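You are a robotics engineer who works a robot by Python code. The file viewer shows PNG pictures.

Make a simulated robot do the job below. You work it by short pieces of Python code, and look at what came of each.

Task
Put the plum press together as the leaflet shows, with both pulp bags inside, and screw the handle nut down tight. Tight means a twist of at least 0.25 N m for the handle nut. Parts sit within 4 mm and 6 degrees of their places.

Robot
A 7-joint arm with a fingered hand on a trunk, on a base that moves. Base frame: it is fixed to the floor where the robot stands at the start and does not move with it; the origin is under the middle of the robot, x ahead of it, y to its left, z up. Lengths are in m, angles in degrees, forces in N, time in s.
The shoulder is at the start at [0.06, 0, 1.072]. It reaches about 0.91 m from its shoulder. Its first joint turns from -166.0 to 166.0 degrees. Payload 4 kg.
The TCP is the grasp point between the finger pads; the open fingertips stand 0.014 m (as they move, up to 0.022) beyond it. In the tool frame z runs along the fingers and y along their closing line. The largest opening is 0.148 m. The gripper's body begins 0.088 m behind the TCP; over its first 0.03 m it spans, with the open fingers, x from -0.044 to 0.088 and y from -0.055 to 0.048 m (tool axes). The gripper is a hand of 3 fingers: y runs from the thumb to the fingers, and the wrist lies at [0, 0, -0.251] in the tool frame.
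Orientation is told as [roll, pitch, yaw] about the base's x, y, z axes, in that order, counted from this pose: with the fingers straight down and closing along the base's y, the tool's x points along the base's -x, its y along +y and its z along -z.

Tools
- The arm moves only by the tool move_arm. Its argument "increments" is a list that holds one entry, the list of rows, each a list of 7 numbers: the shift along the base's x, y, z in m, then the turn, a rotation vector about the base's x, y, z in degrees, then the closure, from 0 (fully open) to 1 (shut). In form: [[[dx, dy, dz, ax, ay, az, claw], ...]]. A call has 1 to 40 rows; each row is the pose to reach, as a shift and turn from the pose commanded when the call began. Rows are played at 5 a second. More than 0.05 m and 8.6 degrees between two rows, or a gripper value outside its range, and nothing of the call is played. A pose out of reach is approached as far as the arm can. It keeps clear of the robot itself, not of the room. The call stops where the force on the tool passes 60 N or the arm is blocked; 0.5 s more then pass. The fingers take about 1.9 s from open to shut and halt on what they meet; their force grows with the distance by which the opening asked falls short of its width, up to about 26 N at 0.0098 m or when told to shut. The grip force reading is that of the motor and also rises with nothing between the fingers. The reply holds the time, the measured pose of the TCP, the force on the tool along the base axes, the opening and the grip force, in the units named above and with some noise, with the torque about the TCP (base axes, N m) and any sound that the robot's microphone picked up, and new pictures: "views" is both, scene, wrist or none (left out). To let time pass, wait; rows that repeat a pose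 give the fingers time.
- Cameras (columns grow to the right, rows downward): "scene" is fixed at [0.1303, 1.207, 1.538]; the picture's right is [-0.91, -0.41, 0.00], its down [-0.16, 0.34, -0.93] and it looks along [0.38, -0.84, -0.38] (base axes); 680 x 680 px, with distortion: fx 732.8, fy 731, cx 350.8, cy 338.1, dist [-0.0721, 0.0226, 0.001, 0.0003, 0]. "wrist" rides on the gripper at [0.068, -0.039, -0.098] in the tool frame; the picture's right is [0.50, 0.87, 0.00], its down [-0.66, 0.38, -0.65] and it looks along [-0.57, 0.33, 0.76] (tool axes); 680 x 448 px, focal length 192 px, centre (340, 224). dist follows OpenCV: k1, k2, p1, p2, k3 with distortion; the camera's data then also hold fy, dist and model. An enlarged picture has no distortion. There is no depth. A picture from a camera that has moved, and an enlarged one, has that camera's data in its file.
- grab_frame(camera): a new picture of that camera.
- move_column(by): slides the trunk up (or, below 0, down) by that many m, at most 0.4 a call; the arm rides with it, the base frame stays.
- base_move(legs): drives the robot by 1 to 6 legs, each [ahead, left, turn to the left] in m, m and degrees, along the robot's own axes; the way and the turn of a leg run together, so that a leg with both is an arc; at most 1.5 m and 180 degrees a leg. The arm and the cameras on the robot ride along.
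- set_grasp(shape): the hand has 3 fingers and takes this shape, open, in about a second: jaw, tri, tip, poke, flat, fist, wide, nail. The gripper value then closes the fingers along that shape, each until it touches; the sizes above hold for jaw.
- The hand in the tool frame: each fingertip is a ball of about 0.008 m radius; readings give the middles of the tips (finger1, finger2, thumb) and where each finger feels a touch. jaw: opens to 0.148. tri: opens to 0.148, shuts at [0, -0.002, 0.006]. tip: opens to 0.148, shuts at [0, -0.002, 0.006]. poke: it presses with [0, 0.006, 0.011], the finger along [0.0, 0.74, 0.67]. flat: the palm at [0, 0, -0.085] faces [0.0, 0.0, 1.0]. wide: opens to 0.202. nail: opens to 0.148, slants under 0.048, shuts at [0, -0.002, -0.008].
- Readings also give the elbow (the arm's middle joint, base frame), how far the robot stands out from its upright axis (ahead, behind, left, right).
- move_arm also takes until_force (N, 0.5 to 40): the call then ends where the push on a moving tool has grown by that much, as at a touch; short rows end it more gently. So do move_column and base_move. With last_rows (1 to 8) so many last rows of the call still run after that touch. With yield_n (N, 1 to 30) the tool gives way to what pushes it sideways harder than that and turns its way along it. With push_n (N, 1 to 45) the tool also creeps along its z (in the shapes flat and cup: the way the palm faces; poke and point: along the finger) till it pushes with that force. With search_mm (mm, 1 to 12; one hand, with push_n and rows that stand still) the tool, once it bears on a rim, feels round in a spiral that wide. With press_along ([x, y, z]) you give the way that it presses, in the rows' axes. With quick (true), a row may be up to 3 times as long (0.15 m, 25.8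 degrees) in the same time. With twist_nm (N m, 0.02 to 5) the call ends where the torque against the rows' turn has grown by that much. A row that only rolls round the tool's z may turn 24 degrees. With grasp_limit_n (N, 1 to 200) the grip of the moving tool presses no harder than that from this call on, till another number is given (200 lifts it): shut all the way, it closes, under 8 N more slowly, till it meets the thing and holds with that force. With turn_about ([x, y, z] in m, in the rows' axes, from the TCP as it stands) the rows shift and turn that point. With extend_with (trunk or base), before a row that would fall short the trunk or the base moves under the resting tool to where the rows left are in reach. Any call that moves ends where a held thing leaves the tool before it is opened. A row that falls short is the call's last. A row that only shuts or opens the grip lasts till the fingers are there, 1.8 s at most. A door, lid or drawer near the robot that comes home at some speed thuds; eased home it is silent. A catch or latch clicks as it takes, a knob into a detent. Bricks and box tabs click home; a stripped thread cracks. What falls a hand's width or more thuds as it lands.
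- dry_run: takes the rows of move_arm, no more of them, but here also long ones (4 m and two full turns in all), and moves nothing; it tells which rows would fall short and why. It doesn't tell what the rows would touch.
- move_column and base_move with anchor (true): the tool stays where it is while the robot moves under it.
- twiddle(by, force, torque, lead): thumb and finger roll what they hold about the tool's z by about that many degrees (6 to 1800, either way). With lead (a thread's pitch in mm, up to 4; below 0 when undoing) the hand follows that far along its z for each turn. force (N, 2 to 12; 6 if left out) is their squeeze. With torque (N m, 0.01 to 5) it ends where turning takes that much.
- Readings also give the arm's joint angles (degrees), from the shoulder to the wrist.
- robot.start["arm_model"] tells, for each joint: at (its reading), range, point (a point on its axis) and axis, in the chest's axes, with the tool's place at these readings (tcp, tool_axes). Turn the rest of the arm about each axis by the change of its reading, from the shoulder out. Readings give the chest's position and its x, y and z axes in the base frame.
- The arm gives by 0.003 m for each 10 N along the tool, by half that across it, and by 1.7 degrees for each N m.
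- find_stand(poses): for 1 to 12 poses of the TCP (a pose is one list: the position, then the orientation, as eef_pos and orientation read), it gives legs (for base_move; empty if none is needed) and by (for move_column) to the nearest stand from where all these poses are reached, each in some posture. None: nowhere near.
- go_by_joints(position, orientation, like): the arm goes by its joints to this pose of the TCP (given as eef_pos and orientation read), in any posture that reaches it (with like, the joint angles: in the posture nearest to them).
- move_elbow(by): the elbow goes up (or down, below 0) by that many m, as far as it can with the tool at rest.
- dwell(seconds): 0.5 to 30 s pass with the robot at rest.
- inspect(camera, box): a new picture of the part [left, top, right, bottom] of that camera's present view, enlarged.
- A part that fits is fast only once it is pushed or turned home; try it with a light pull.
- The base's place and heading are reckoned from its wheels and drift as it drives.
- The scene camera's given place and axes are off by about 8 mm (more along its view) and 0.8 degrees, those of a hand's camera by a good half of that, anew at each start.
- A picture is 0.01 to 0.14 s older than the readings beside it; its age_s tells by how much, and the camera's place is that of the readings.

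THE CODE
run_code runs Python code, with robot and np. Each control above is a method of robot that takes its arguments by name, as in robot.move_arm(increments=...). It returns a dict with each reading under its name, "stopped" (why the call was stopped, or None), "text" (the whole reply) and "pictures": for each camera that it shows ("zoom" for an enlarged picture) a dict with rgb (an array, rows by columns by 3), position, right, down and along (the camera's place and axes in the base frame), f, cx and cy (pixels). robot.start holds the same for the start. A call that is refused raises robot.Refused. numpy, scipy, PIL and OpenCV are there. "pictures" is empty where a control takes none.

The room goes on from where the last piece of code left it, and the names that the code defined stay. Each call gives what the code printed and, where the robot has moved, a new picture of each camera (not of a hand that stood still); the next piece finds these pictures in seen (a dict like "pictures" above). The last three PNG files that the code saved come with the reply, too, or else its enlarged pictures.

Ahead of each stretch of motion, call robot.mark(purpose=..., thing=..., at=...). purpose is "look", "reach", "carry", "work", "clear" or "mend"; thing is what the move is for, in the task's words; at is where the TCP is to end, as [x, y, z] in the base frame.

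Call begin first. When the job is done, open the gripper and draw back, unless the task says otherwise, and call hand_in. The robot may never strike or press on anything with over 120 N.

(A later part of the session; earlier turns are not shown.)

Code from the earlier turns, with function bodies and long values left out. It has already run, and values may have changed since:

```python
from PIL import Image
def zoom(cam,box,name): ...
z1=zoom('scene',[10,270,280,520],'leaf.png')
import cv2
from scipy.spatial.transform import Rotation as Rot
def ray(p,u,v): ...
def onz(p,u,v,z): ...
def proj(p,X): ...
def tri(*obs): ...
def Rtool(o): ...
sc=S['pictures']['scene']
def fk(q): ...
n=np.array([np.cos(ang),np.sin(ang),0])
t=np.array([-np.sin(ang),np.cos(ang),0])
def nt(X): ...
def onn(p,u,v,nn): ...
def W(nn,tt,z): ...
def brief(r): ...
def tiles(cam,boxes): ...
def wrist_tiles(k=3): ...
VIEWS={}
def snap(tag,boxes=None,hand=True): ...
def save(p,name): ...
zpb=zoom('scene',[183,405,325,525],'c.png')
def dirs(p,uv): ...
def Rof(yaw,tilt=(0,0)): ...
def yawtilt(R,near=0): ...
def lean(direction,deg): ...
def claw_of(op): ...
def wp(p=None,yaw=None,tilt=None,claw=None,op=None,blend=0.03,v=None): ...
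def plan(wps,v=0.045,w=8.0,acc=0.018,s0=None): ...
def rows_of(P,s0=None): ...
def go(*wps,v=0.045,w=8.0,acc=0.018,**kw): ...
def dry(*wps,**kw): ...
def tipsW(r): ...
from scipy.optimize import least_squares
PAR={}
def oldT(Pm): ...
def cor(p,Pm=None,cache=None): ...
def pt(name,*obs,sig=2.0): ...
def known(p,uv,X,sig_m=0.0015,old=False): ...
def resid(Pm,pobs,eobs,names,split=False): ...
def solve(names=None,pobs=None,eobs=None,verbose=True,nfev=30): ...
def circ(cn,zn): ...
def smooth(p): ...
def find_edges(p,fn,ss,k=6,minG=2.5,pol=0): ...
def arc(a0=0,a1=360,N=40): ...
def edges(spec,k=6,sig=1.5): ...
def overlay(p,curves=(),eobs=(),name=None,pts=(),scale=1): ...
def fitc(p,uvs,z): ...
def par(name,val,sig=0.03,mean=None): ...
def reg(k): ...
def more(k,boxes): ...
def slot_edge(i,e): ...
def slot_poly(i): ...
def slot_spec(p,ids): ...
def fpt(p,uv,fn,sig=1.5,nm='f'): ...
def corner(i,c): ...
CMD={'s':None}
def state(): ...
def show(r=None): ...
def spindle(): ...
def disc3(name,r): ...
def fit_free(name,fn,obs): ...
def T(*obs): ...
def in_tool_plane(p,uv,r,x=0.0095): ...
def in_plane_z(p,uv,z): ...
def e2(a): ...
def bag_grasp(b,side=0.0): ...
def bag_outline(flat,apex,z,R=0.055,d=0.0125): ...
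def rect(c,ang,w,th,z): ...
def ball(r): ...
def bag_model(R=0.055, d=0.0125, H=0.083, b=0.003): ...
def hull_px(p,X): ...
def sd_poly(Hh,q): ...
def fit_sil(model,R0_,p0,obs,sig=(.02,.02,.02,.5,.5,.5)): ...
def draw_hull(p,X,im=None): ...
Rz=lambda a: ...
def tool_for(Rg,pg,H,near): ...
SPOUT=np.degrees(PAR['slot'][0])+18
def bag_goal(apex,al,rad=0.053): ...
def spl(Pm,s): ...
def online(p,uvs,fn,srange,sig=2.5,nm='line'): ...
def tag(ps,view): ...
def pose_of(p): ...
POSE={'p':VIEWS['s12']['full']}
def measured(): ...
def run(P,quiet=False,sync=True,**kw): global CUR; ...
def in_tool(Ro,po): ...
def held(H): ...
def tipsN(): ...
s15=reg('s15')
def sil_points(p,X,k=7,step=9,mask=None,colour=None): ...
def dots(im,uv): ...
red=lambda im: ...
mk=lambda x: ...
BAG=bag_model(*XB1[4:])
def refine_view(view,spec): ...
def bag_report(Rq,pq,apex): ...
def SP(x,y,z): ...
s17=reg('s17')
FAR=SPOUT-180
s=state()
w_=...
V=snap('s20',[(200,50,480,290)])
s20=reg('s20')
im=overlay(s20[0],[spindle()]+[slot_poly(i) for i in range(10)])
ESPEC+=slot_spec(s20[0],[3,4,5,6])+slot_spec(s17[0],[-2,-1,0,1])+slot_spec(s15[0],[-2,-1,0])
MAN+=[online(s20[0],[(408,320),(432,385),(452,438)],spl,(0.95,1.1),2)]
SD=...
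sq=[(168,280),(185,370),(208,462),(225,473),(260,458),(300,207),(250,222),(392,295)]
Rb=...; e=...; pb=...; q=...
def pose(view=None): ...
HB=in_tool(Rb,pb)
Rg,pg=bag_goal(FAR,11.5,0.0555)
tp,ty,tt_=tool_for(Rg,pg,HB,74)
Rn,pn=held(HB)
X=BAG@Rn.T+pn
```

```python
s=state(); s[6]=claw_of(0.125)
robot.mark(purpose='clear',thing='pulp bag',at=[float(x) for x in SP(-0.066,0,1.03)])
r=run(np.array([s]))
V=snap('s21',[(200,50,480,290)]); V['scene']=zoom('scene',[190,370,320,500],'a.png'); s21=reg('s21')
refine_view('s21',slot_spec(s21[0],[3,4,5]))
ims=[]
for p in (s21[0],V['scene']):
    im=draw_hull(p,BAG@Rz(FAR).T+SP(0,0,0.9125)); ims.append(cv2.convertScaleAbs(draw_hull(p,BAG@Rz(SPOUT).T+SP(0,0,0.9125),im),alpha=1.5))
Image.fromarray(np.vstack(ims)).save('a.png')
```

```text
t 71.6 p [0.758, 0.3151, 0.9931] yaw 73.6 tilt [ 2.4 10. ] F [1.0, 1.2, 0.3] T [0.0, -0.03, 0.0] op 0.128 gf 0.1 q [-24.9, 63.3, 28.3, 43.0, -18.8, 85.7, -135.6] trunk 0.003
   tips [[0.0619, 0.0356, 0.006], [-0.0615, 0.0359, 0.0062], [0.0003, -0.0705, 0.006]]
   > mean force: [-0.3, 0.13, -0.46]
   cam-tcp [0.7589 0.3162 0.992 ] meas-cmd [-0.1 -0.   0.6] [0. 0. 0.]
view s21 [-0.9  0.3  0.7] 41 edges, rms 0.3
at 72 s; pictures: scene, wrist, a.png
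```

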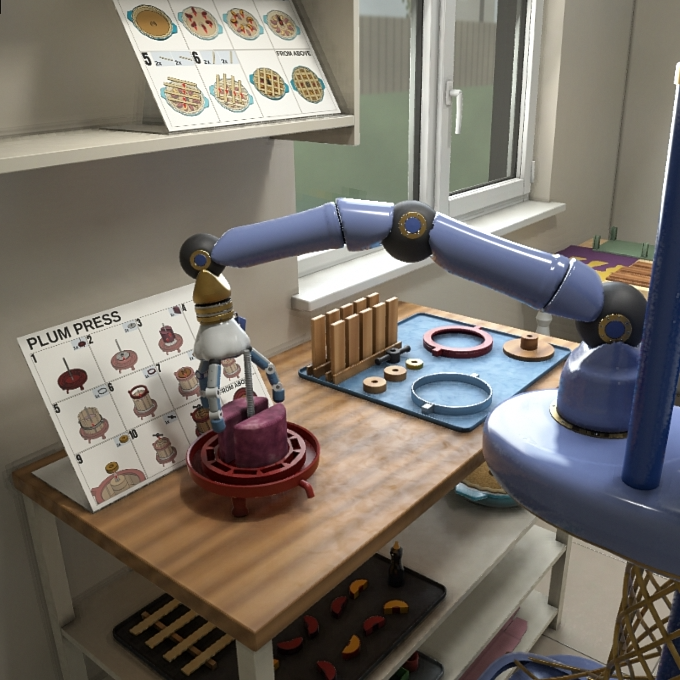

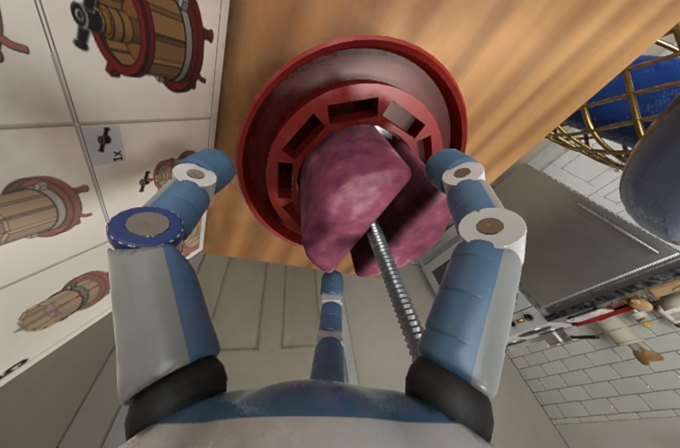

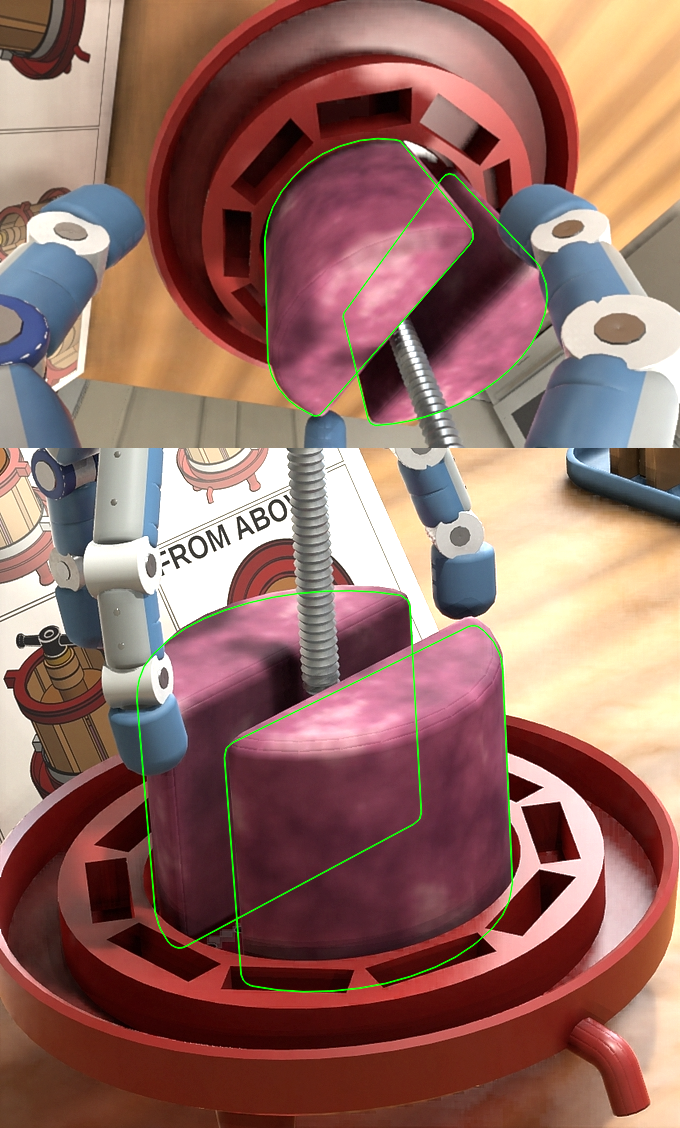

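```python
STV=[(PAR[a][:2]+(PAR[b][:2]-PAR[a][:2])*i/4) for a,b in (('sfl','sfr'),('sbl','sbr')) for i in range(5)]
d_=PAR['sfl']-PAR['sfr']+PAR['sbl']-PAR['sbr']; RACK=np.degrees(np.arctan2(d_[1],d_[0]))-90; print(RACK,[nt(np.r_[c,0])[:2] for c in STV],[PAR[k][2] for k in ('sfl','sfr','sbl','sbr')])
def hand_spheres(rt):
    L=[]
    for ang_,r_ in zip((30,150,270),np.broadcast_to(rt,3)):
        e=np.r_[e2(ang_),0]; z=np.array([0,0,1.])
        rk=np.interp(r_,[.008,.017,.024,.043,.06,.082],[.044,.049,.0546,.063,.067,.067]); rd=np.interp(r_,[.008,.017,.024,.043,.06,.082],[.022,.029,.036,.050,.063,.078]); zk=np.interp(r_,[.008,.017,.024,.043,.082],[-.036,-.038,-.041,-.0455,-.047])
        A=e*(r_+0.003)+z*0.004;B=e*rd-z*0.013;C=e*rk+z*zk;D=e*0.04-z*0.088
        L+=[np.r_[A,.0095],np.r_[(A+B)/2,.0100],np.r_[B,.0105],np.r_[(B+C)/2,.009],np.r_[C,.012],np.r_[C*2/3+D/3,.0105],np.r_[C/3+D*2/3,.0105],np.r_[D,.012]]
    L+=[np.r_[e2(a_)*0.033,-0.102,.016] for a_ in range(0,360,30)]+[np.r_[e2(a_)*0.016,-0.1,.015] for a_ in range(0,360,90)]
    L+=[np.r_[0,0,z_,.042] for z_ in (-.135,-.17,-.21,-.251)]+[np.r_[.073,-.042,-.108,.021],np.r_[.05,-.029,-.112,.01]]
    return np.array(L)
def sd_box(X,c,ang_,hx,hy,z0,z1):
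    d=X[:,:2]-c; q=np.c_[np.abs(d@e2(ang_))-hx,np.abs(d@e2(ang_+90))-hy,np.abs(X[:,2]-(z0+z1)/2)-(z1-z0)/2]
    return np.linalg.norm(np.maximum(q,0),axis=1)+np.minimum(q.max(1),0)
def sd_cyl(X,c,r1,z0,z1,r0=None):
    rr=np.linalg.norm(X[:,:2]-c,axis=1); q=np.c_[rr-r1 if r0 is None else np.abs(rr-(r0+r1)/2)-(r1-r0)/2,np.abs(X[:,2]-(z0+z1)/2)-(z1-z0)/2]
    return np.linalg.norm(np.maximum(q,0),axis=1)+np.minimum(q.max(1),0)
cL=[onz(cor(VIEWS['s4']['full']),476,147,0.862),onz(cor(zpb),453,102,0.862),onz(cor(z1),214,631,0.862)]; print('leaflet foot',[nt(c) for c in cL])
print('leaflet top',nt(T((z1,19,197),(VIEWS['s4']['full'],579,324))[0]))
OB={}
OB['spindle']=lambda X:sd_cyl(X,PAR['c_pr'],0.0065,0.9,1.103)
OB['bags']=lambda X:sd_cyl(X,PAR['c_pr'],0.0575,0.9,0.9965)
OB['base']=lambda X:sd_cyl(X,PAR['c_pr'],0.111,0.86,0.9275)
OB['tray']=lambda X:X[:,2]-0.866
OB['shelf']=lambda X:np.minimum(sd_box(X,W(0.87,0.5,0)[:2],-14.6,0.125,0.48,1.38,1.8),sd_box(X,W(0.87,0.045,0)[:2],-14.6,0.125,0.03,1.343,1.8))
OB['sill']=lambda X:sd_box(X,W(0.95,-0.6,0)[:2],-14.6,0.055,0.66,0.96,1.01)
OB['torso']=lambda X:sd_box(X,W(0.16,0.2,0)[:2],-14.6,0.205,0.22,0.8,0.98)
for j in range(10): OB['stv%d'%j]=lambda X,j=j:sd_box(X,STV[j],RACK,0.0055,0.018,0.86,0.999)
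for j in (2,7): OB['rail%d'%j]=lambda X,j=j:sd_box(X,STV[j],RACK,0.013,0.125,0.86,0.888)
OB['nut']=lambda X:sd_box(X,PAR['nut'][:2],RACK,0.017,0.057,0.86,0.892)
for k in ('blockA','blockB','washer'): OB[k]=lambda X,k=k:sd_cyl(X,PAR[k][:2],0.022,0.86,0.883)
OB['hoop']=lambda X:sd_cyl(X,PAR['c_hoop'],0.1,0.86,0.885)
SH=np.array([0.2025,0.092,1.1517])
def check(P,heldpts=None,skip=(),rt=None,lim=0.012,i0=0,i1=None,hskip=()):
    s0=state(); Q=np.vstack([s0,P]); Q=np.vstack([np.linspace(Q[i],Q[i+1],4,endpoint=False) for i in range(len(P))]+[Q[-1:]]); best={};reach=(0,0)
    for i,q in enumerate(Q):
        if i/4<i0 or (i1 is not None and i/4>len(P)+i1): continue
        R_=Rof(q[3],q[4:6]); Hs=hand_spheres(0.082-0.074*q[6] if rt is None else rt); X=Hs[:,:3]@R_.T+q[:3]
        reach=max(reach,(np.linalg.norm(q[:3]-R_[:,2]*0.251-SH),i/4))
        for k,f in OB.items():
            if k in skip: continue
            d=f(X)-Hs[:,3]; m=(d.min(),i/4,'h%d'%d.argmin())
            if heldpts is not None and k not in hskip: m=min(m,(f(heldpts@R_.T+q[:3]).min(),i/4,'held'))
            best[k]=min(best.get(k,(9,)),m)
    print(len(P),'rows; reach %.4f at %.1f;'%reach,'near:',{k:(round(v[0]*1000,1),v[1],v[2]) for k,v in best.items() if v[0]<lim})
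    return reach[0],best
```

```text
-14.181091268245595 [array([0.7606, 0.1011]), array([0.7611, 0.052 ]), array([0.7615, 0.0029]), array([ 0.7619, -0.0462]), array([ 0.7624, -0.0953]), array([0.8163, 0.101 ]), array([0.8166, 0.0519]), array([0.8169, 0.0028]), array([ 0.8172, -0.0464]), array([ 0.8175, -0.0955])] [np.float64(0.9984391428339291), np.float64(0.9986540969316996), np.float64(0.9986741312156888), np.float64(0.9984714723107545)]
leaflet foot [array([0.7502, 0.7213, 0.862 ]), array([0.754 , 0.2995, 0.862 ]), array([0.7537, 0.7184, 0.862 ])]
leaflet top [0.8978 0.7221 1.1252]
at 72 s; pictures: none, as the robot has not moved
```

```python
def sd_leaf(X):
    a_=X@n-0.752; z=X[:,2]-0.862; tt=X@t; L=np.hypot(0.146,0.263); u_=(a_*0.146+z*0.263)/L; v_=(-a_*0.263+z*0.146)/L
    q=np.c_[np.abs(u_-L/2)-L/2,np.abs(tt-0.51)-0.212,v_]; return np.linalg.norm(np.maximum(q,0),axis=1)+np.minimum(q.max(1),0)
OB['leaflet']=sd_leaf
RACK=-14.3; ZG=0.985; YP=RACK-90; OPS=0.040
def stave_grasp(j,tilt=(0,0),depth=0.0135):
    R_=Rof(YP,tilt); c=np.r_[STV[j],0.9985-depth-0.006]      # the stave's middle at the height of the tips
    return c-R_@np.array([0,-0.004,0.006])
s=state(); g=stave_grasp(0)
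w_=[wp(s[:3]+[0.002,0,0.04],tilt=s[4:6]*0.6,blend=0.02),wp(SP(-0.04,0,1.135),tilt=(0,0),op=0.09,blend=0.02),wp(W(0.68,0.17,1.06),yaw=YP+15,op=OPS,blend=0.08),wp(g+[0,0,0.042],yaw=YP,blend=0.018),wp(g,v=0.015)]
P=plan(w_,w=8.4); _=check(P); dry(*w_,w=8.4)
```

```text
28 rows; reach 0.6432 at 0.0; near: {'spindle': (np.float64(4.1), 0.5, 'h27'), 'bags': (np.float64(-4.1), 0.0, 'h0'), 'stv0': (np.float64(7.0), 26.75, 'h8'), 'stv1': (np.float64(4.9), 26.75, 'h8')}
28 rows
every row is in reach
fingertips at the last pose, as now bent (base frame): [[0.814, -0.046, 0.98], [0.784, -0.166, 0.98], [0.695, -0.079, 0.979]]
at 72 s; pictures: scene, wrist
```

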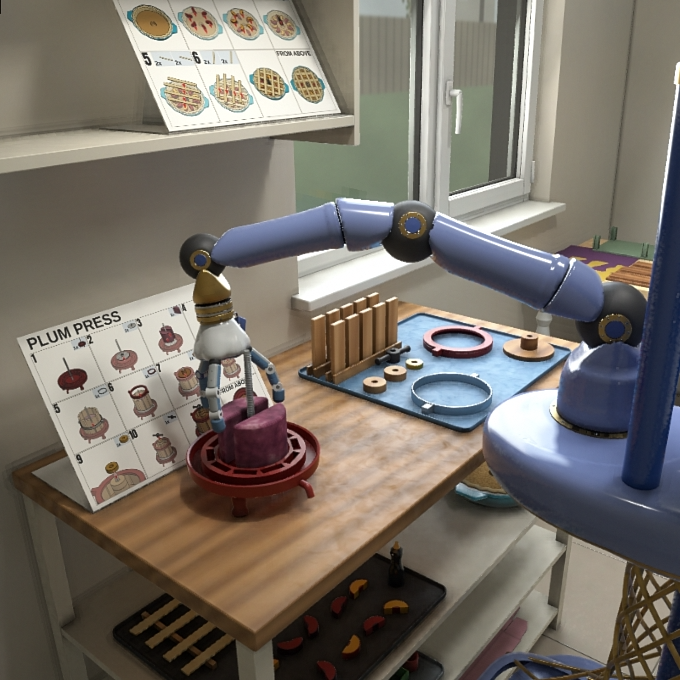

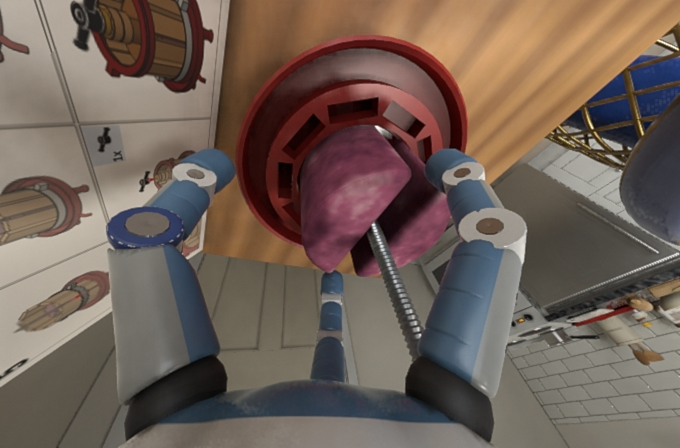

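```python
w_[0]=wp(s[:3]+[0.002,0,0.04],tilt=s[4:6]*0.85,blend=0.02)
robot.mark(purpose='reach',thing='stave',at=[float(x) for x in g])
r=go(*w_,w=8.4)
V=snap('a0',[(230,110,440,300)]); V['scene']=zoom('scene',[285,265,405,385],'a.png'); a0=reg('a0')
def box_model(w,th,L,b):
    C=np.array([(x*(th/2-b),y*(w/2-b),z) for x in(-1,1) for y in(-1,1) for z in(b,L-b)]); return (C[:,None]+ball(b)[None]).reshape(-1,3)
STAVE=box_model(0.035,0.0105,0.133,0.0012)
Image.fromarray(np.vstack([draw_hull(p,STAVE@Rz(RACK).T+np.r_[STV[0],0.8655]) for p in (a0[0],V['scene'])])).save('a.png')
print((tipsN()-np.r_[STV[0],0.9985])@Rz(RACK))
```

```text
t 77.5 p [0.7646, -0.0974, 0.9866] yaw -104.2 tilt [-0.  -0.1] F [0.4, -0.2, 0.3] T [0.03, 0.02, -0.01] op 0.0408 gf 0.0 q [-1.0, 50.7, -8.5, 64.0, 7.1, 65.6, -8.2] trunk 0.003
   tips [[0.0244, 0.014, 0.0052], [-0.0232, 0.0144, 0.0063], [-0.0003, -0.0273, 0.0056]]
   cam-tcp [ 0.7642 -0.0967  0.9865] meas-cmd [-1.3 -1.8  1.5] [ 0. -0. -0.]
[[ 0.0172  0.0223 -0.0172]
 [ 0.0176 -0.0253 -0.0183]
 [-0.0241 -0.0024 -0.0177]]
at 78 s; pictures: scene, wrist, a.png
```

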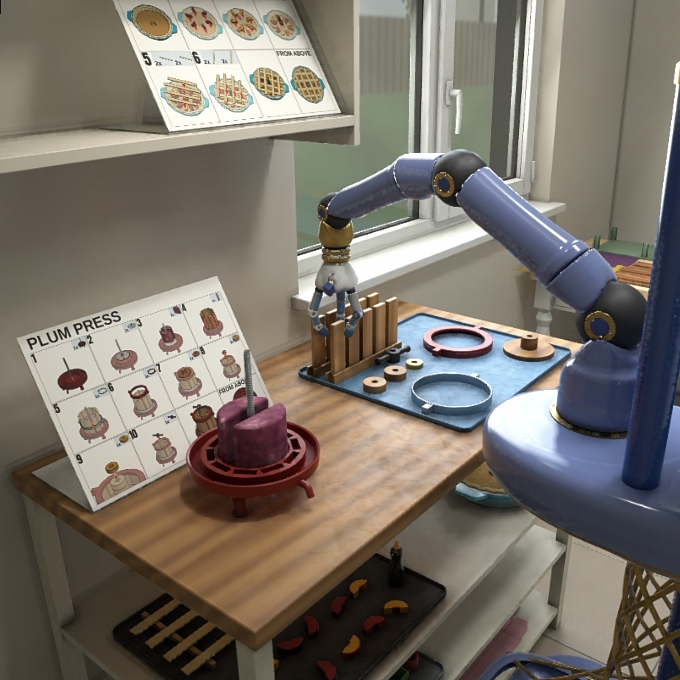

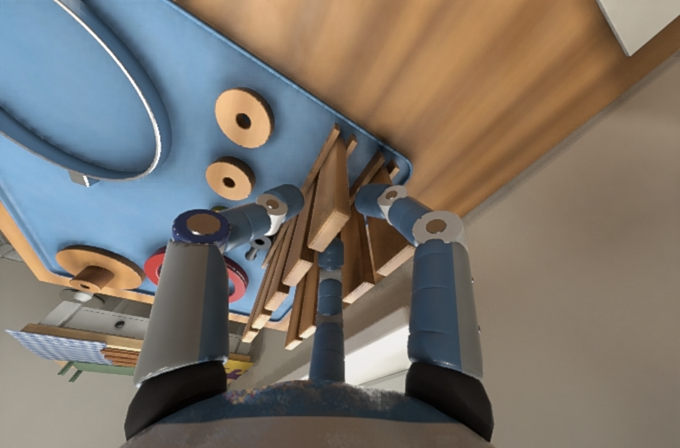

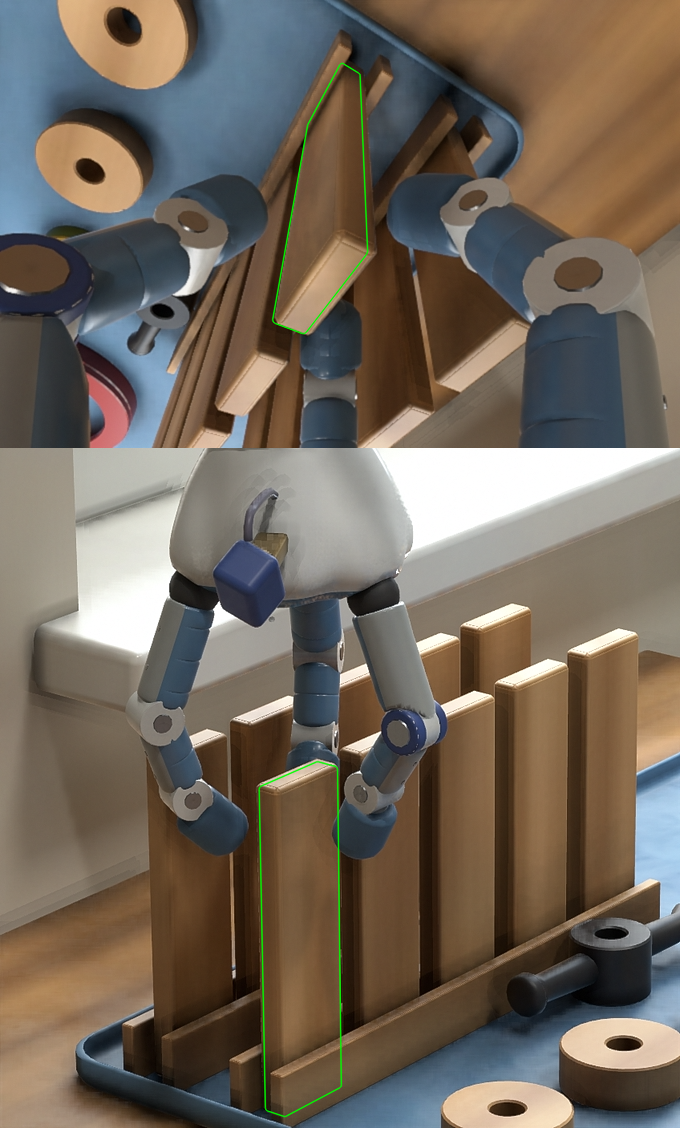

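```python
s=state(); s[6]=1.0
r=run(np.array([s,s,s]),grasp_limit_n=14)
V=snap('g0',[(275,120,388,265)]); V['scene']=zoom('scene',[285,275,398,388],'a.png'); g0=reg('g0'); save(g0[0],'b.png')
```

```text
t 79.4 p [0.7649, -0.0973, 0.9865] yaw -104.1 tilt [-0.  -0.1] F [-0.5, -0.2, 0.1] T [-0.02, 0.03, 0.02] op 0.0144 gf 14.0 q [-1.1, 50.7, -8.5, 64.1, 7.1, 65.5, -8.3] trunk 0.003
   tips [[0.0055, 0.0059, 0.0029], [-0.0058, 0.0065, 0.0032], [-0.0007, -0.0166, 0.006]]
   > mean force: [0.16, -0.06, 0.2]
   > touch: [[0.0034, 0.0016, 0.004], [-0.0043, 0.0032, 0.0042], [-0.0002, -0.0119, 0.0052]]
   cam-tcp [ 0.7645 -0.0965  0.9863] meas-cmd [-0.2 -0.6  0.4] [ 0.  -0.  -0.1]
at 79 s; pictures: scene, wrist, a.png, b.png
```

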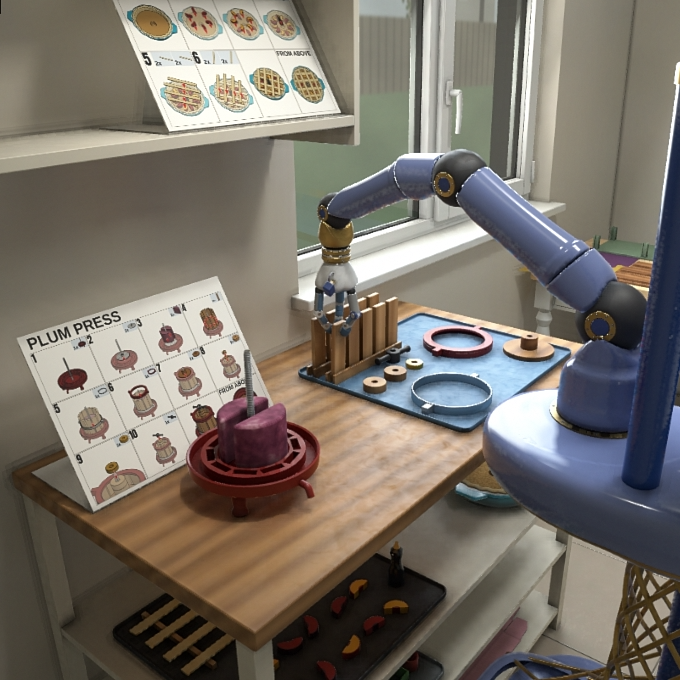

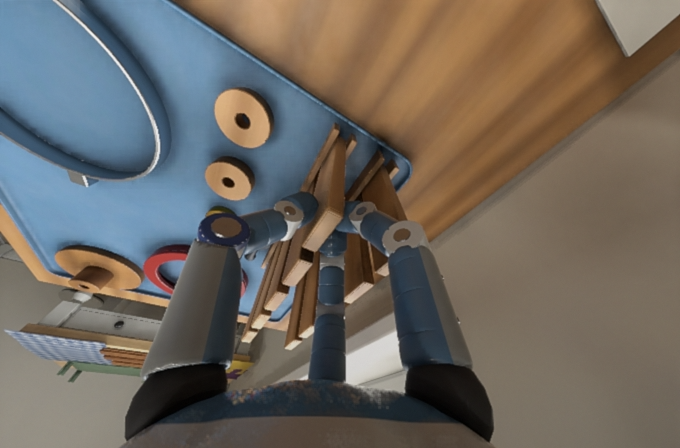

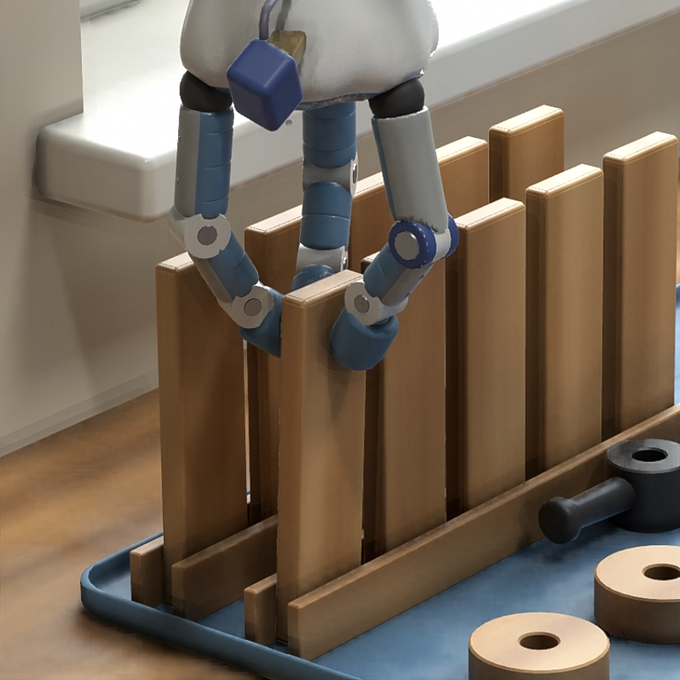

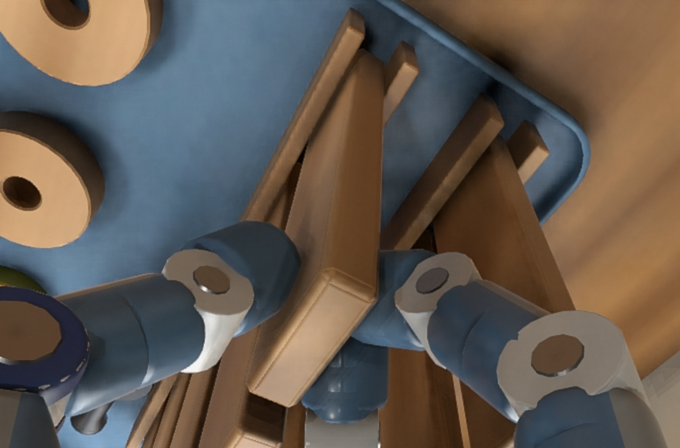

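```python
wq=[(384,70),(382,150),(379,240),(374,300),(340,348),(298,402),(290,407),(250,393),(262,345),(290,225),(302,165),(365,52)]
sq=[(284,300),(281,400),(276,570),(320,281),(345,270),(362,420),(361,540)]
Rs,ps,e=fit_sil(STAVE,Rz(RACK),np.r_[STV[0],0.8655],[(g0[0],wq),(V['scene'],sq)]); print(e); HS=in_tool(Rs,ps); print(HS)
RSL=0.0698; ZF=0.9092
def sigma(i): return np.degrees(PAR['slot'][0])+36*i
def stave_goal(i,out,z=ZF,dr=0.0,dt=0.0):
    # the stave's +x faces the two fingers
    return Rz(sigma(i)+(180 if out else 0)),np.r_[PAR['c_pr']+e2(sigma(i))*((PAR['slot'][1]+PAR['slot'][2])/2+dr)+e2(sigma(i)+90)*dt,z]
def stave_pts(H):
    L=np.array([(x*0.0053,y*0.0175,z) for x in(-1,1) for y in(-1,0,1) for z in np.linspace(0,0.133,12)]); return L@H[0].T+H[1]
def lift_out(j):
    s=state(); return [wp(s[:3]+W(-0.001,0,0.037),blend=0.012,v=0.02)]
tp,ty,tt_=tool_for(*stave_goal(1,True,0.934,0.004),HS,-88); print(tp,ty,tt_)
s=state(); del OB['stv0']
w_=lift_out(0)+[wp(s[:3]+W(-0.07,0.02,0.06),blend=0.05),wp(tp+np.r_[e2(sigma(1))*0.035,0.012]+W(0,-0.07,0),yaw=ty,tilt=tt_,blend=0.06),wp(tp)]
P=plan(w_); _=check(P,stave_pts(HS),rt=[.008,.008,.017],i0=2.5)
```

```text
[ 1.1  2.1  2.5 -0.2 -1.8  0.8 -1.5  0.3 -2.1 -1.1  1.4  0.6 -2.9 -2.1 -0.9  0.4  2.5  0.5  3. ]
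(array([[-0.026 ,  0.9991, -0.0329],
       [ 0.9995,  0.0253, -0.0212],
       [-0.0203, -0.0334, -0.9992]]), array([ 0.0039, -0.002 ,  0.1205]))
[0.6493 0.3247 1.0545] -86.30707135253762 [-1.9601  1.0897]
14 rows; reach 0.5855 at 2.5; near: {'bags': (np.float64(11.0), 14.0, 'held'), 'base': (np.float64(6.5), 14.0, 'held')}
at 79 s; pictures: none, as the robot has not moved
```

```python
robot.mark(purpose='carry',thing='stave',at=[float(x) for x in tp-[0,0,0.025]])
r=go(*w_)
def scene_box(X,size=113):
    uv=proj(cor(sc),X); c=(uv.min(0)+uv.max(0))/2; h=max(size,(uv.max(0)-uv.min(0)).max()+12)/2
    return [int(c[0]-h),int(c[1]-h),int(c[0]+h),int(c[1]+h)]
def stave_view(tagn,ids=()):
    Rn,pn=held(HS); X=STAVE@Rn.T+pn
    V=snap(tagn,[(255,100,425,212),(275,165,388,262)]); V['scene']=robot.inspect(camera='scene',box=scene_box(X))['pictures']['zoom']; reg(tagn); return V,Rn,pn
V,Rn,pn=stave_view('h0')
def show_stave(V,Rn,pn,qs=None,alpha=1.3):
    X=STAVE@Rn.T+pn; ims=[]
    for k,p in enumerate(V['z'][:2]+[V['scene']]):
        im=draw_hull(p,X,overlay(p,[slot_poly(i) for i in range(10)]))
        if qs is not None: dots(im,qs[k])
        ims.append(cv2.convertScaleAbs(im,alpha=alpha))
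    Image.fromarray(np.vstack(ims[:2])).save('a.png'); Image.fromarray(ims[2]).save('b.png')
show_stave(V,Rn,pn)
```

```text
t 82.7 p [0.648, 0.3242, 1.0539] yaw -86.4 tilt [-2.2  1. ] F [0.6, -0.2, -1.4] T [-0.02, 0.0, 0.04] op 0.0142 gf 13.4 q [-42.3, 31.3, 1.6, 86.1, -2.4, 64.6, 26.0] trunk 0.003
   tips [[0.005, 0.005, 0.0043], [-0.0051, 0.0048, 0.0025], [0.0, -0.0171, 0.0061]]
   > touch: [-, -, [0.0002, -0.0117, 0.0055]]
   cam-tcp [0.6468 0.3254 1.0545] meas-cmd [-2.5  0.7  0. ] [-0.1 -0.2 -0. ]
at 83 s; pictures: scene, wrist, a.png, b.png
```

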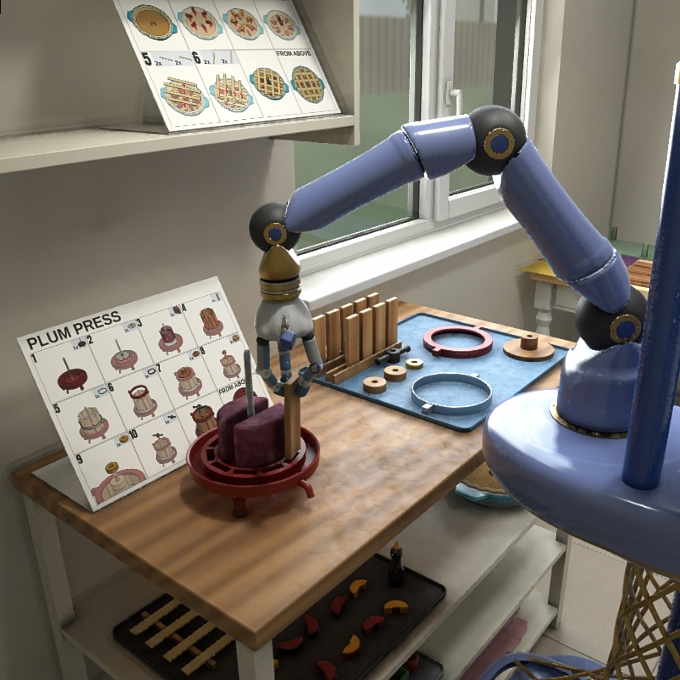

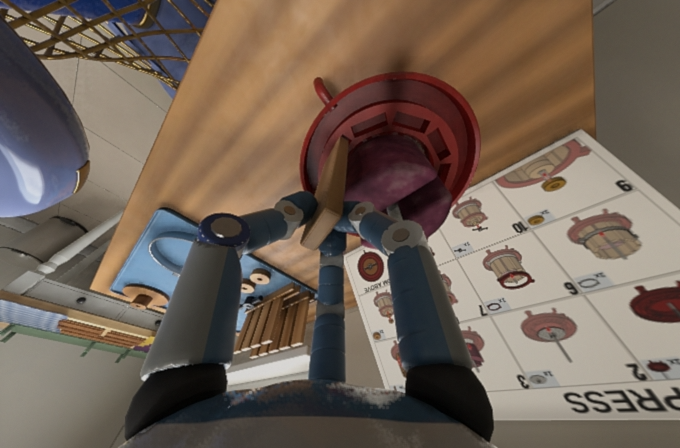

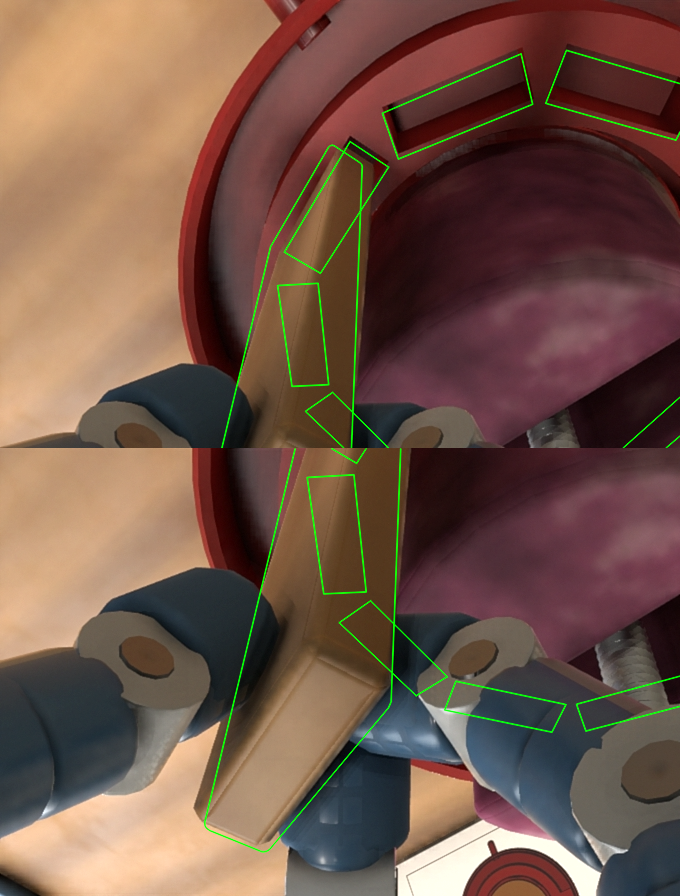

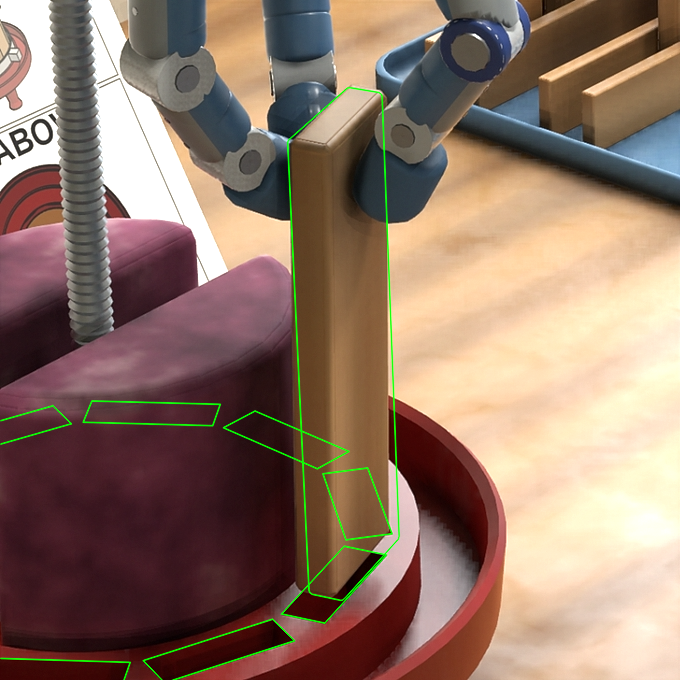

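```python
h0=V['z']; refine_view('h0',slot_spec(h0[0],[0,-1])+[(h0[0],circ('c_pr','pr_ro'),arc(95,190,20),'ro')])
wood=lambda im:100*(im[...,1]-im[...,2]*0.9-0.25*np.maximum(0,im[...,0]-1.45*im[...,1]))/(im.sum(-1)/3+20)
q0=[(343,149),(372,168),(370,260),(360,390),(310,190),(282,245),(262,320)]
q1=[(408,40),(400,140),(387,235),(335,310),(275,392),(262,398),(203,378),(195,360),(215,300),(268,110)]
q2=[(290,145),(291,230),(294,420),(296,583),(310,594),(337,597),(388,530),(387,400),(385,260),(382,97),(352,87),(320,113)]
Rs,ps,e=fit_sil(STAVE,Rn,pn,[(h0[0],q0),(h0[1],q1),(V['scene'],q2)]); print(e)
qs=[sil_points(h0[0],STAVE@Rs.T+ps,k=4,colour=wood,step=8,mask=lambda u_,v_:v_>385),sil_points(h0[1],STAVE@Rs.T+ps,k=4,colour=wood,step=8,mask=lambda u_,v_:u_<290 and 125<v_<255),sil_points(V['scene'],STAVE@Rs.T+ps,k=4,step=10,mask=lambda u_,v_:u_>370 and 110<v_<225)]
def fit_dims(Rs,ps,obs,d0):
    def res(x):
        X=box_model(*x[6:])@(Rot.from_rotvec(x[3:6]).as_matrix()@Rs).T+ps+x[:3]
        return np.concatenate([sd_poly(hull_px(p,X),q)/1.0 for p,q in obs]+[(x[6:]-d0)/[.003,.003,.003,.0005]])
    s_=least_squares(res,np.r_[np.zeros(6),d0],x_scale=[1e-3]*3+[.02]*3+[1e-3]*4,loss='cauchy'); x=s_.x
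    return Rot.from_rotvec(x[3:6]).as_matrix()@Rs,ps+x[:3],x[6:],s_.fun
Rs,ps,dm,e=fit_dims(Rs,ps,list(zip(h0+[V['scene']],qs)),np.array([0.035,0.0105,0.133,0.0012])); print(dm,np.median(np.abs(e)))
STAVE=box_model(*dm); show_stave(V,Rs,ps,qs)
def stave_report(Rs,ps,i):
    M=Rz(sigma(i)); c=stave_goal(i,False)[1]; d=M.T@(ps-c); ax=M.T@Rs[:,2]; yw=(np.degrees(np.arctan2(Rs[1,0],Rs[0,0]))-sigma(i)+90)%180-90
    print('slot',i,'bottom off (radial, tangential, height) mm',np.round(d*1000,1),'lean (radial,tang.) deg',np.round(np.degrees(ax[:2]),1),'yaw %.1f'%yw)
stave_report(Rs,ps,1); print(in_tool(Rs,ps))
```

```text
view h0 [ 0.7 -0.9  0.1] 41 edges, rms 0.23
[-0.9 -0.6  4.5  5.9  4.3 -1.1 -3.8  2.8  3.5 -1.2 -2.4  7.   1.3  1.7  4.3  2.   4.6 -1.4 -1.  -1.1 -0.5  1.4  5.8  0.1 -0.1 -1.2 -3.1 -0.8 -0.9]
[0.0376 0.0121 0.1342 0.0029] 0.4601562476467152
slot 1 bottom off (radial, tangential, height) mm [ 2.4  0.5 24.4] lean (radial,tang.) deg [ 2.1 -0.7] yaw 0.7
(array([[-0.0136,  0.9996, -0.0245],
       [ 0.9983,  0.0122, -0.0576],
       [-0.0572, -0.0253, -0.998 ]]), array([0.003 , 0.002 , 0.1209]))
at 83 s; pictures: a.png, b.png
```

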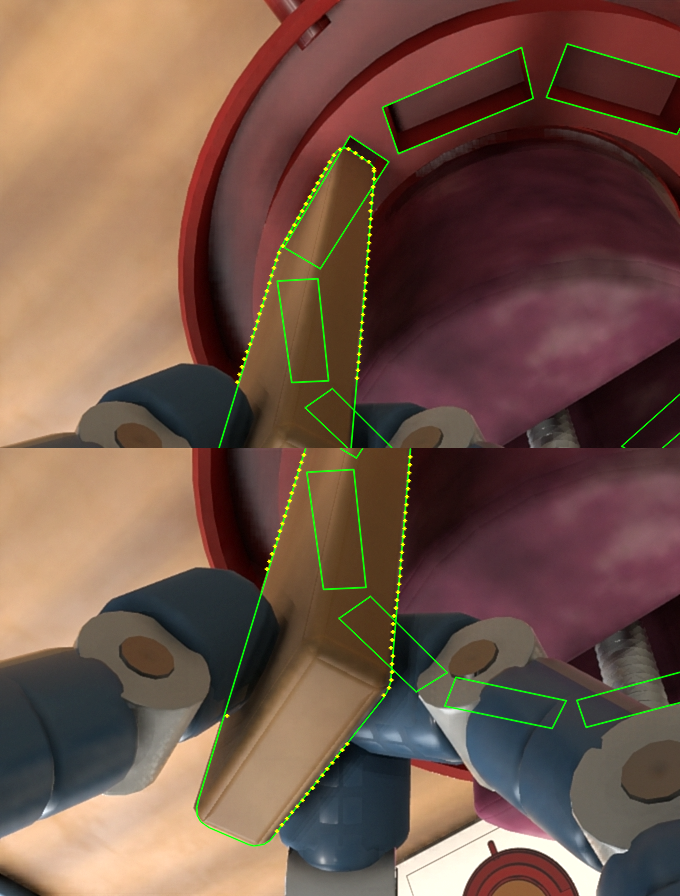

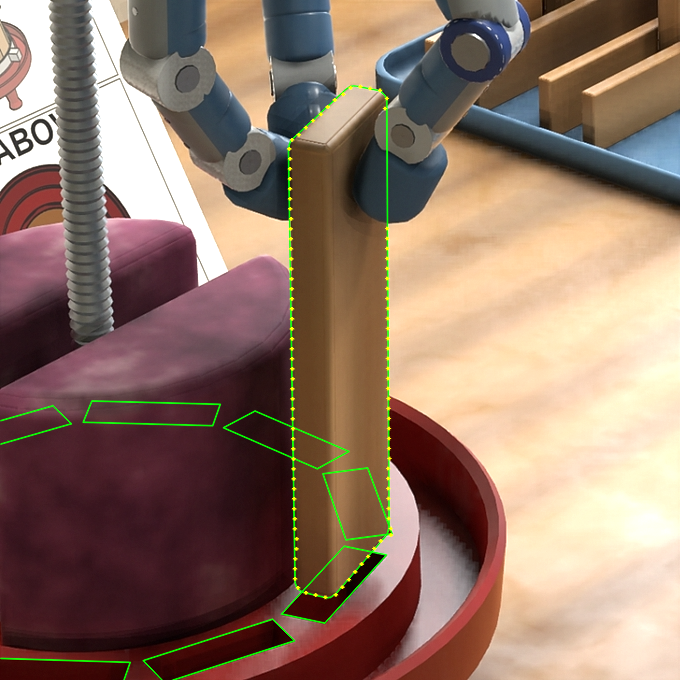

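```python
def insert(i,out,Rs,ps,force=2.5,v=0.005,quiet=False):
    global HS
    HS=in_tool(Rs,ps); m=measured(); CMD['s']=m.copy()
    top=max(0.9295,min(ps[2]-0.002,0.931)) if ps[2]>0.9265 else ps[2]
    t1,ty,tt_=tool_for(*stave_goal(i,out,top),HS,m[3]); t2=t1+[0,0,ZF-0.003-top]
    r=go(wp(t1,yaw=ty,tilt=tt_,blend=0.001),wp(t2),v=v,until_force=force,quiet=quiet)
    Rn,pn=held(HS); stave_report(Rn,pn,i); return r
robot.mark(purpose='carry',thing='stave',at=[float(x) for x in tp-[0,0,0.025]])
r=insert(1,True,Rs,ps)
V,Rn,pn=stave_view('i0'); refine_view('i0',slot_spec(V['z'][0],[0,-1])); show_stave(V,Rn,pn)
```

```text
t 84.9 p [0.6556, 0.3227, 1.03] yaw -87.0 tilt [-1.2  2.9] F [0.7, -0.3, -0.6] T [-0.02, -0.05, 0.01] op 0.0143 gf 13.9 q [-40.6, 34.9, 2.1, 84.7, -0.8, 63.6, 24.7] trunk 0.002
   tips [[0.0052, 0.005, 0.003], [-0.0051, 0.0048, 0.0025], [0.0, -0.0171, 0.0061]]
   > touch: [-, -, [0.0004, -0.0126, 0.0052]]
   > stopped in row 7: the force on the tool changed by as much as was asked; the commanded pose now lies on the row's line, as far along as the tool got
   cam-tcp [0.6551 0.3242 1.0294] meas-cmd [ 1.4 -0.5  2.3] [-0.2  0.6 -0.2]
slot 1 bottom off (radial, tangential, height) mm [-1.7 -0.6 -0.7] lean (radial,tang.) deg [0.2 0.5] yaw -0.2
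view i0 [ 0.7 -0.7  0.2] 24 edges, rms 0.23
at 85 s; pictures: scene, wrist, a.png, b.png
```

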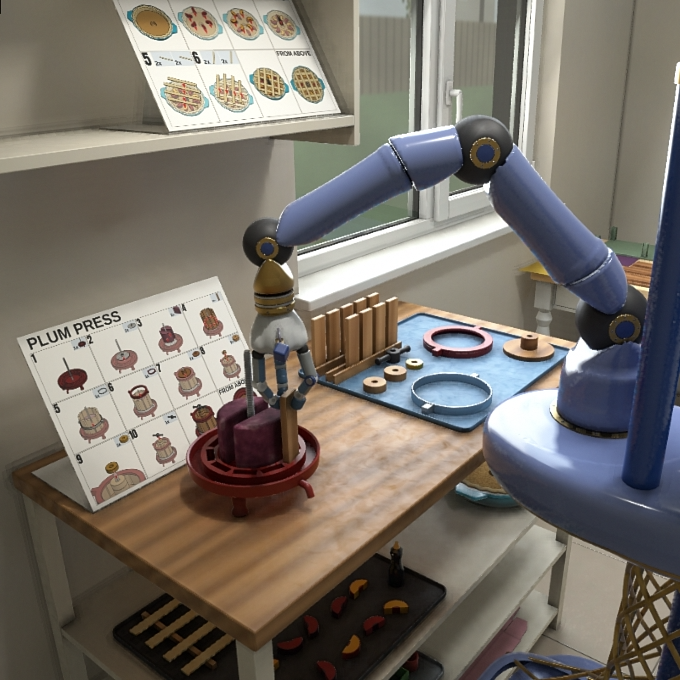

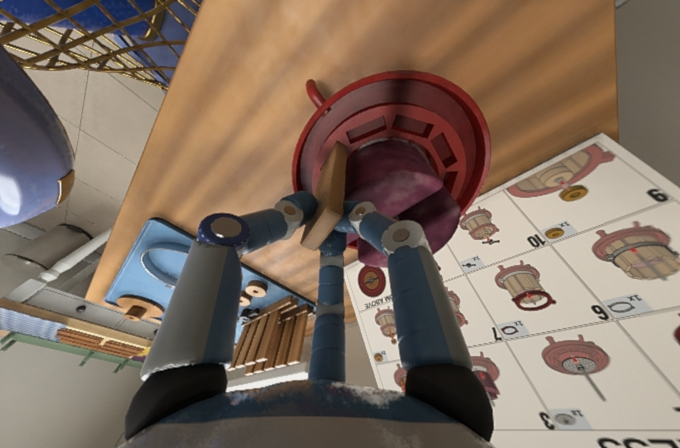

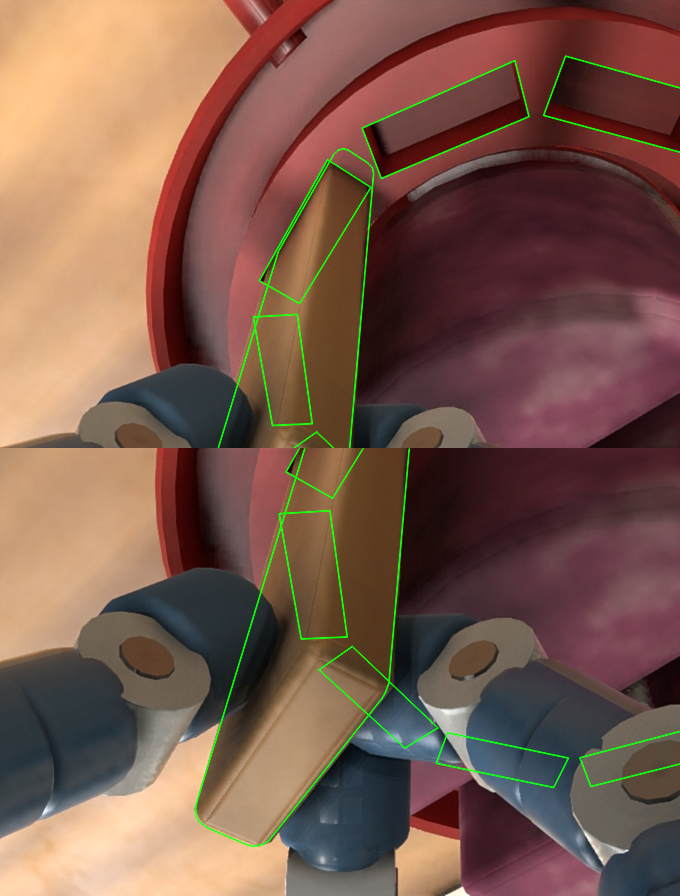

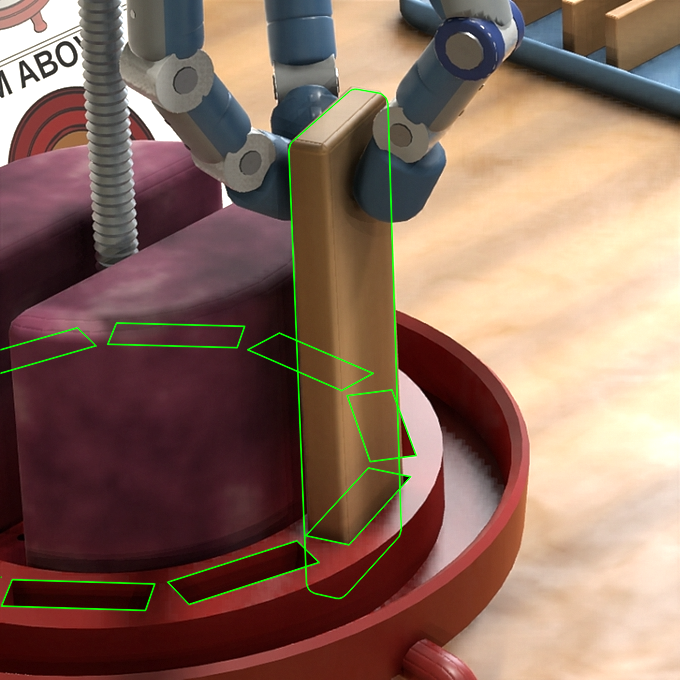

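```python
PLACED=[]
def placed(i):
    PLACED.append(i); c=stave_goal(i,False)[1][:2]; OB['pl%d'%i]=lambda X:sd_box(X,c,sigma(i),0.0058,0.0183,0.9,1.0435)
def stave_grasp(j,tilt=(0,0),depth=0.0135):
    R_=Rof(YP,tilt); c=np.r_[STV[j],0.9985-depth-0.006]
    return c-R_@np.array([0,-0.006,0.006])
def open_row(op):
    s=state(); s[6]=claw_of(op); return run(np.array([s]),quiet=True)
def reach_wps(j,tilt=(0,0),over=None,zup=0.045):
    s=state(); g=stave_grasp(j,tilt); up=-Rof(YP,tilt)[:,2]
    L=[wp(s[:3]+[0,0,zup],blend=0.012)]+(over or [])
    return g,L+[wp(W((g@n)-0.075,g@t+0.03,1.058),yaw=YP+0.08*(s[3]-YP),tilt=tilt,op=OPS,blend=0.06),wp(g+np.array([0,0,0.04]),yaw=YP,blend=0.016),wp(g,v=0.016)]
def grip(limit=14):
    s=state(); s[6]=1.0; return run(np.array([s,s,s]),grasp_limit_n=limit)
placed(1)
g,w_=reach_wps(1)
robot.mark(purpose='clear',thing='stave',at=[float(x) for x in state()[:3]+[0,0,0.045]])
r=open_row(0.036); show()
P=plan(w_); _=check(P)
zz=zoom('scene',scene_box(STAVE@Rn.T+pn),'a.png'); tag([zz],'scene'); Rg,pg=stave_goal(1,True); Image.fromarray(draw_hull(zz,STAVE@Rg.T+pg)).save('a.png')
```

```text
t 86.3 p [0.6557, 0.3227, 1.0302] yaw -87.0 tilt [-1.1  2.9] F [-0.3, 0.0, 0.0] T [-0.03, -0.03, 0.01] op 0.0357 gf 0.0 q [-40.6, 34.9, 2.1, 84.7, -0.8, 63.5, 24.7] trunk 0.002
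   tips [[0.0225, 0.0131, 0.0057], [-0.0216, 0.0135, 0.0055], [-0.0002, -0.0258, 0.0056]]
   > mean force: [-0.33, -0.18, 0.2]
16 rows; reach 0.6110 at 14.0; near: {'shelf': (np.float64(10.6), 12.25, 'h43'), 'stv1': (np.float64(8.7), 14.75, 'h8'), 'stv2': (np.float64(6.8), 14.75, 'h8'), 'pl1': (np.float64(6.2), 1.25, 'h0')}
at 86 s; pictures: scene, wrist, a.png
```

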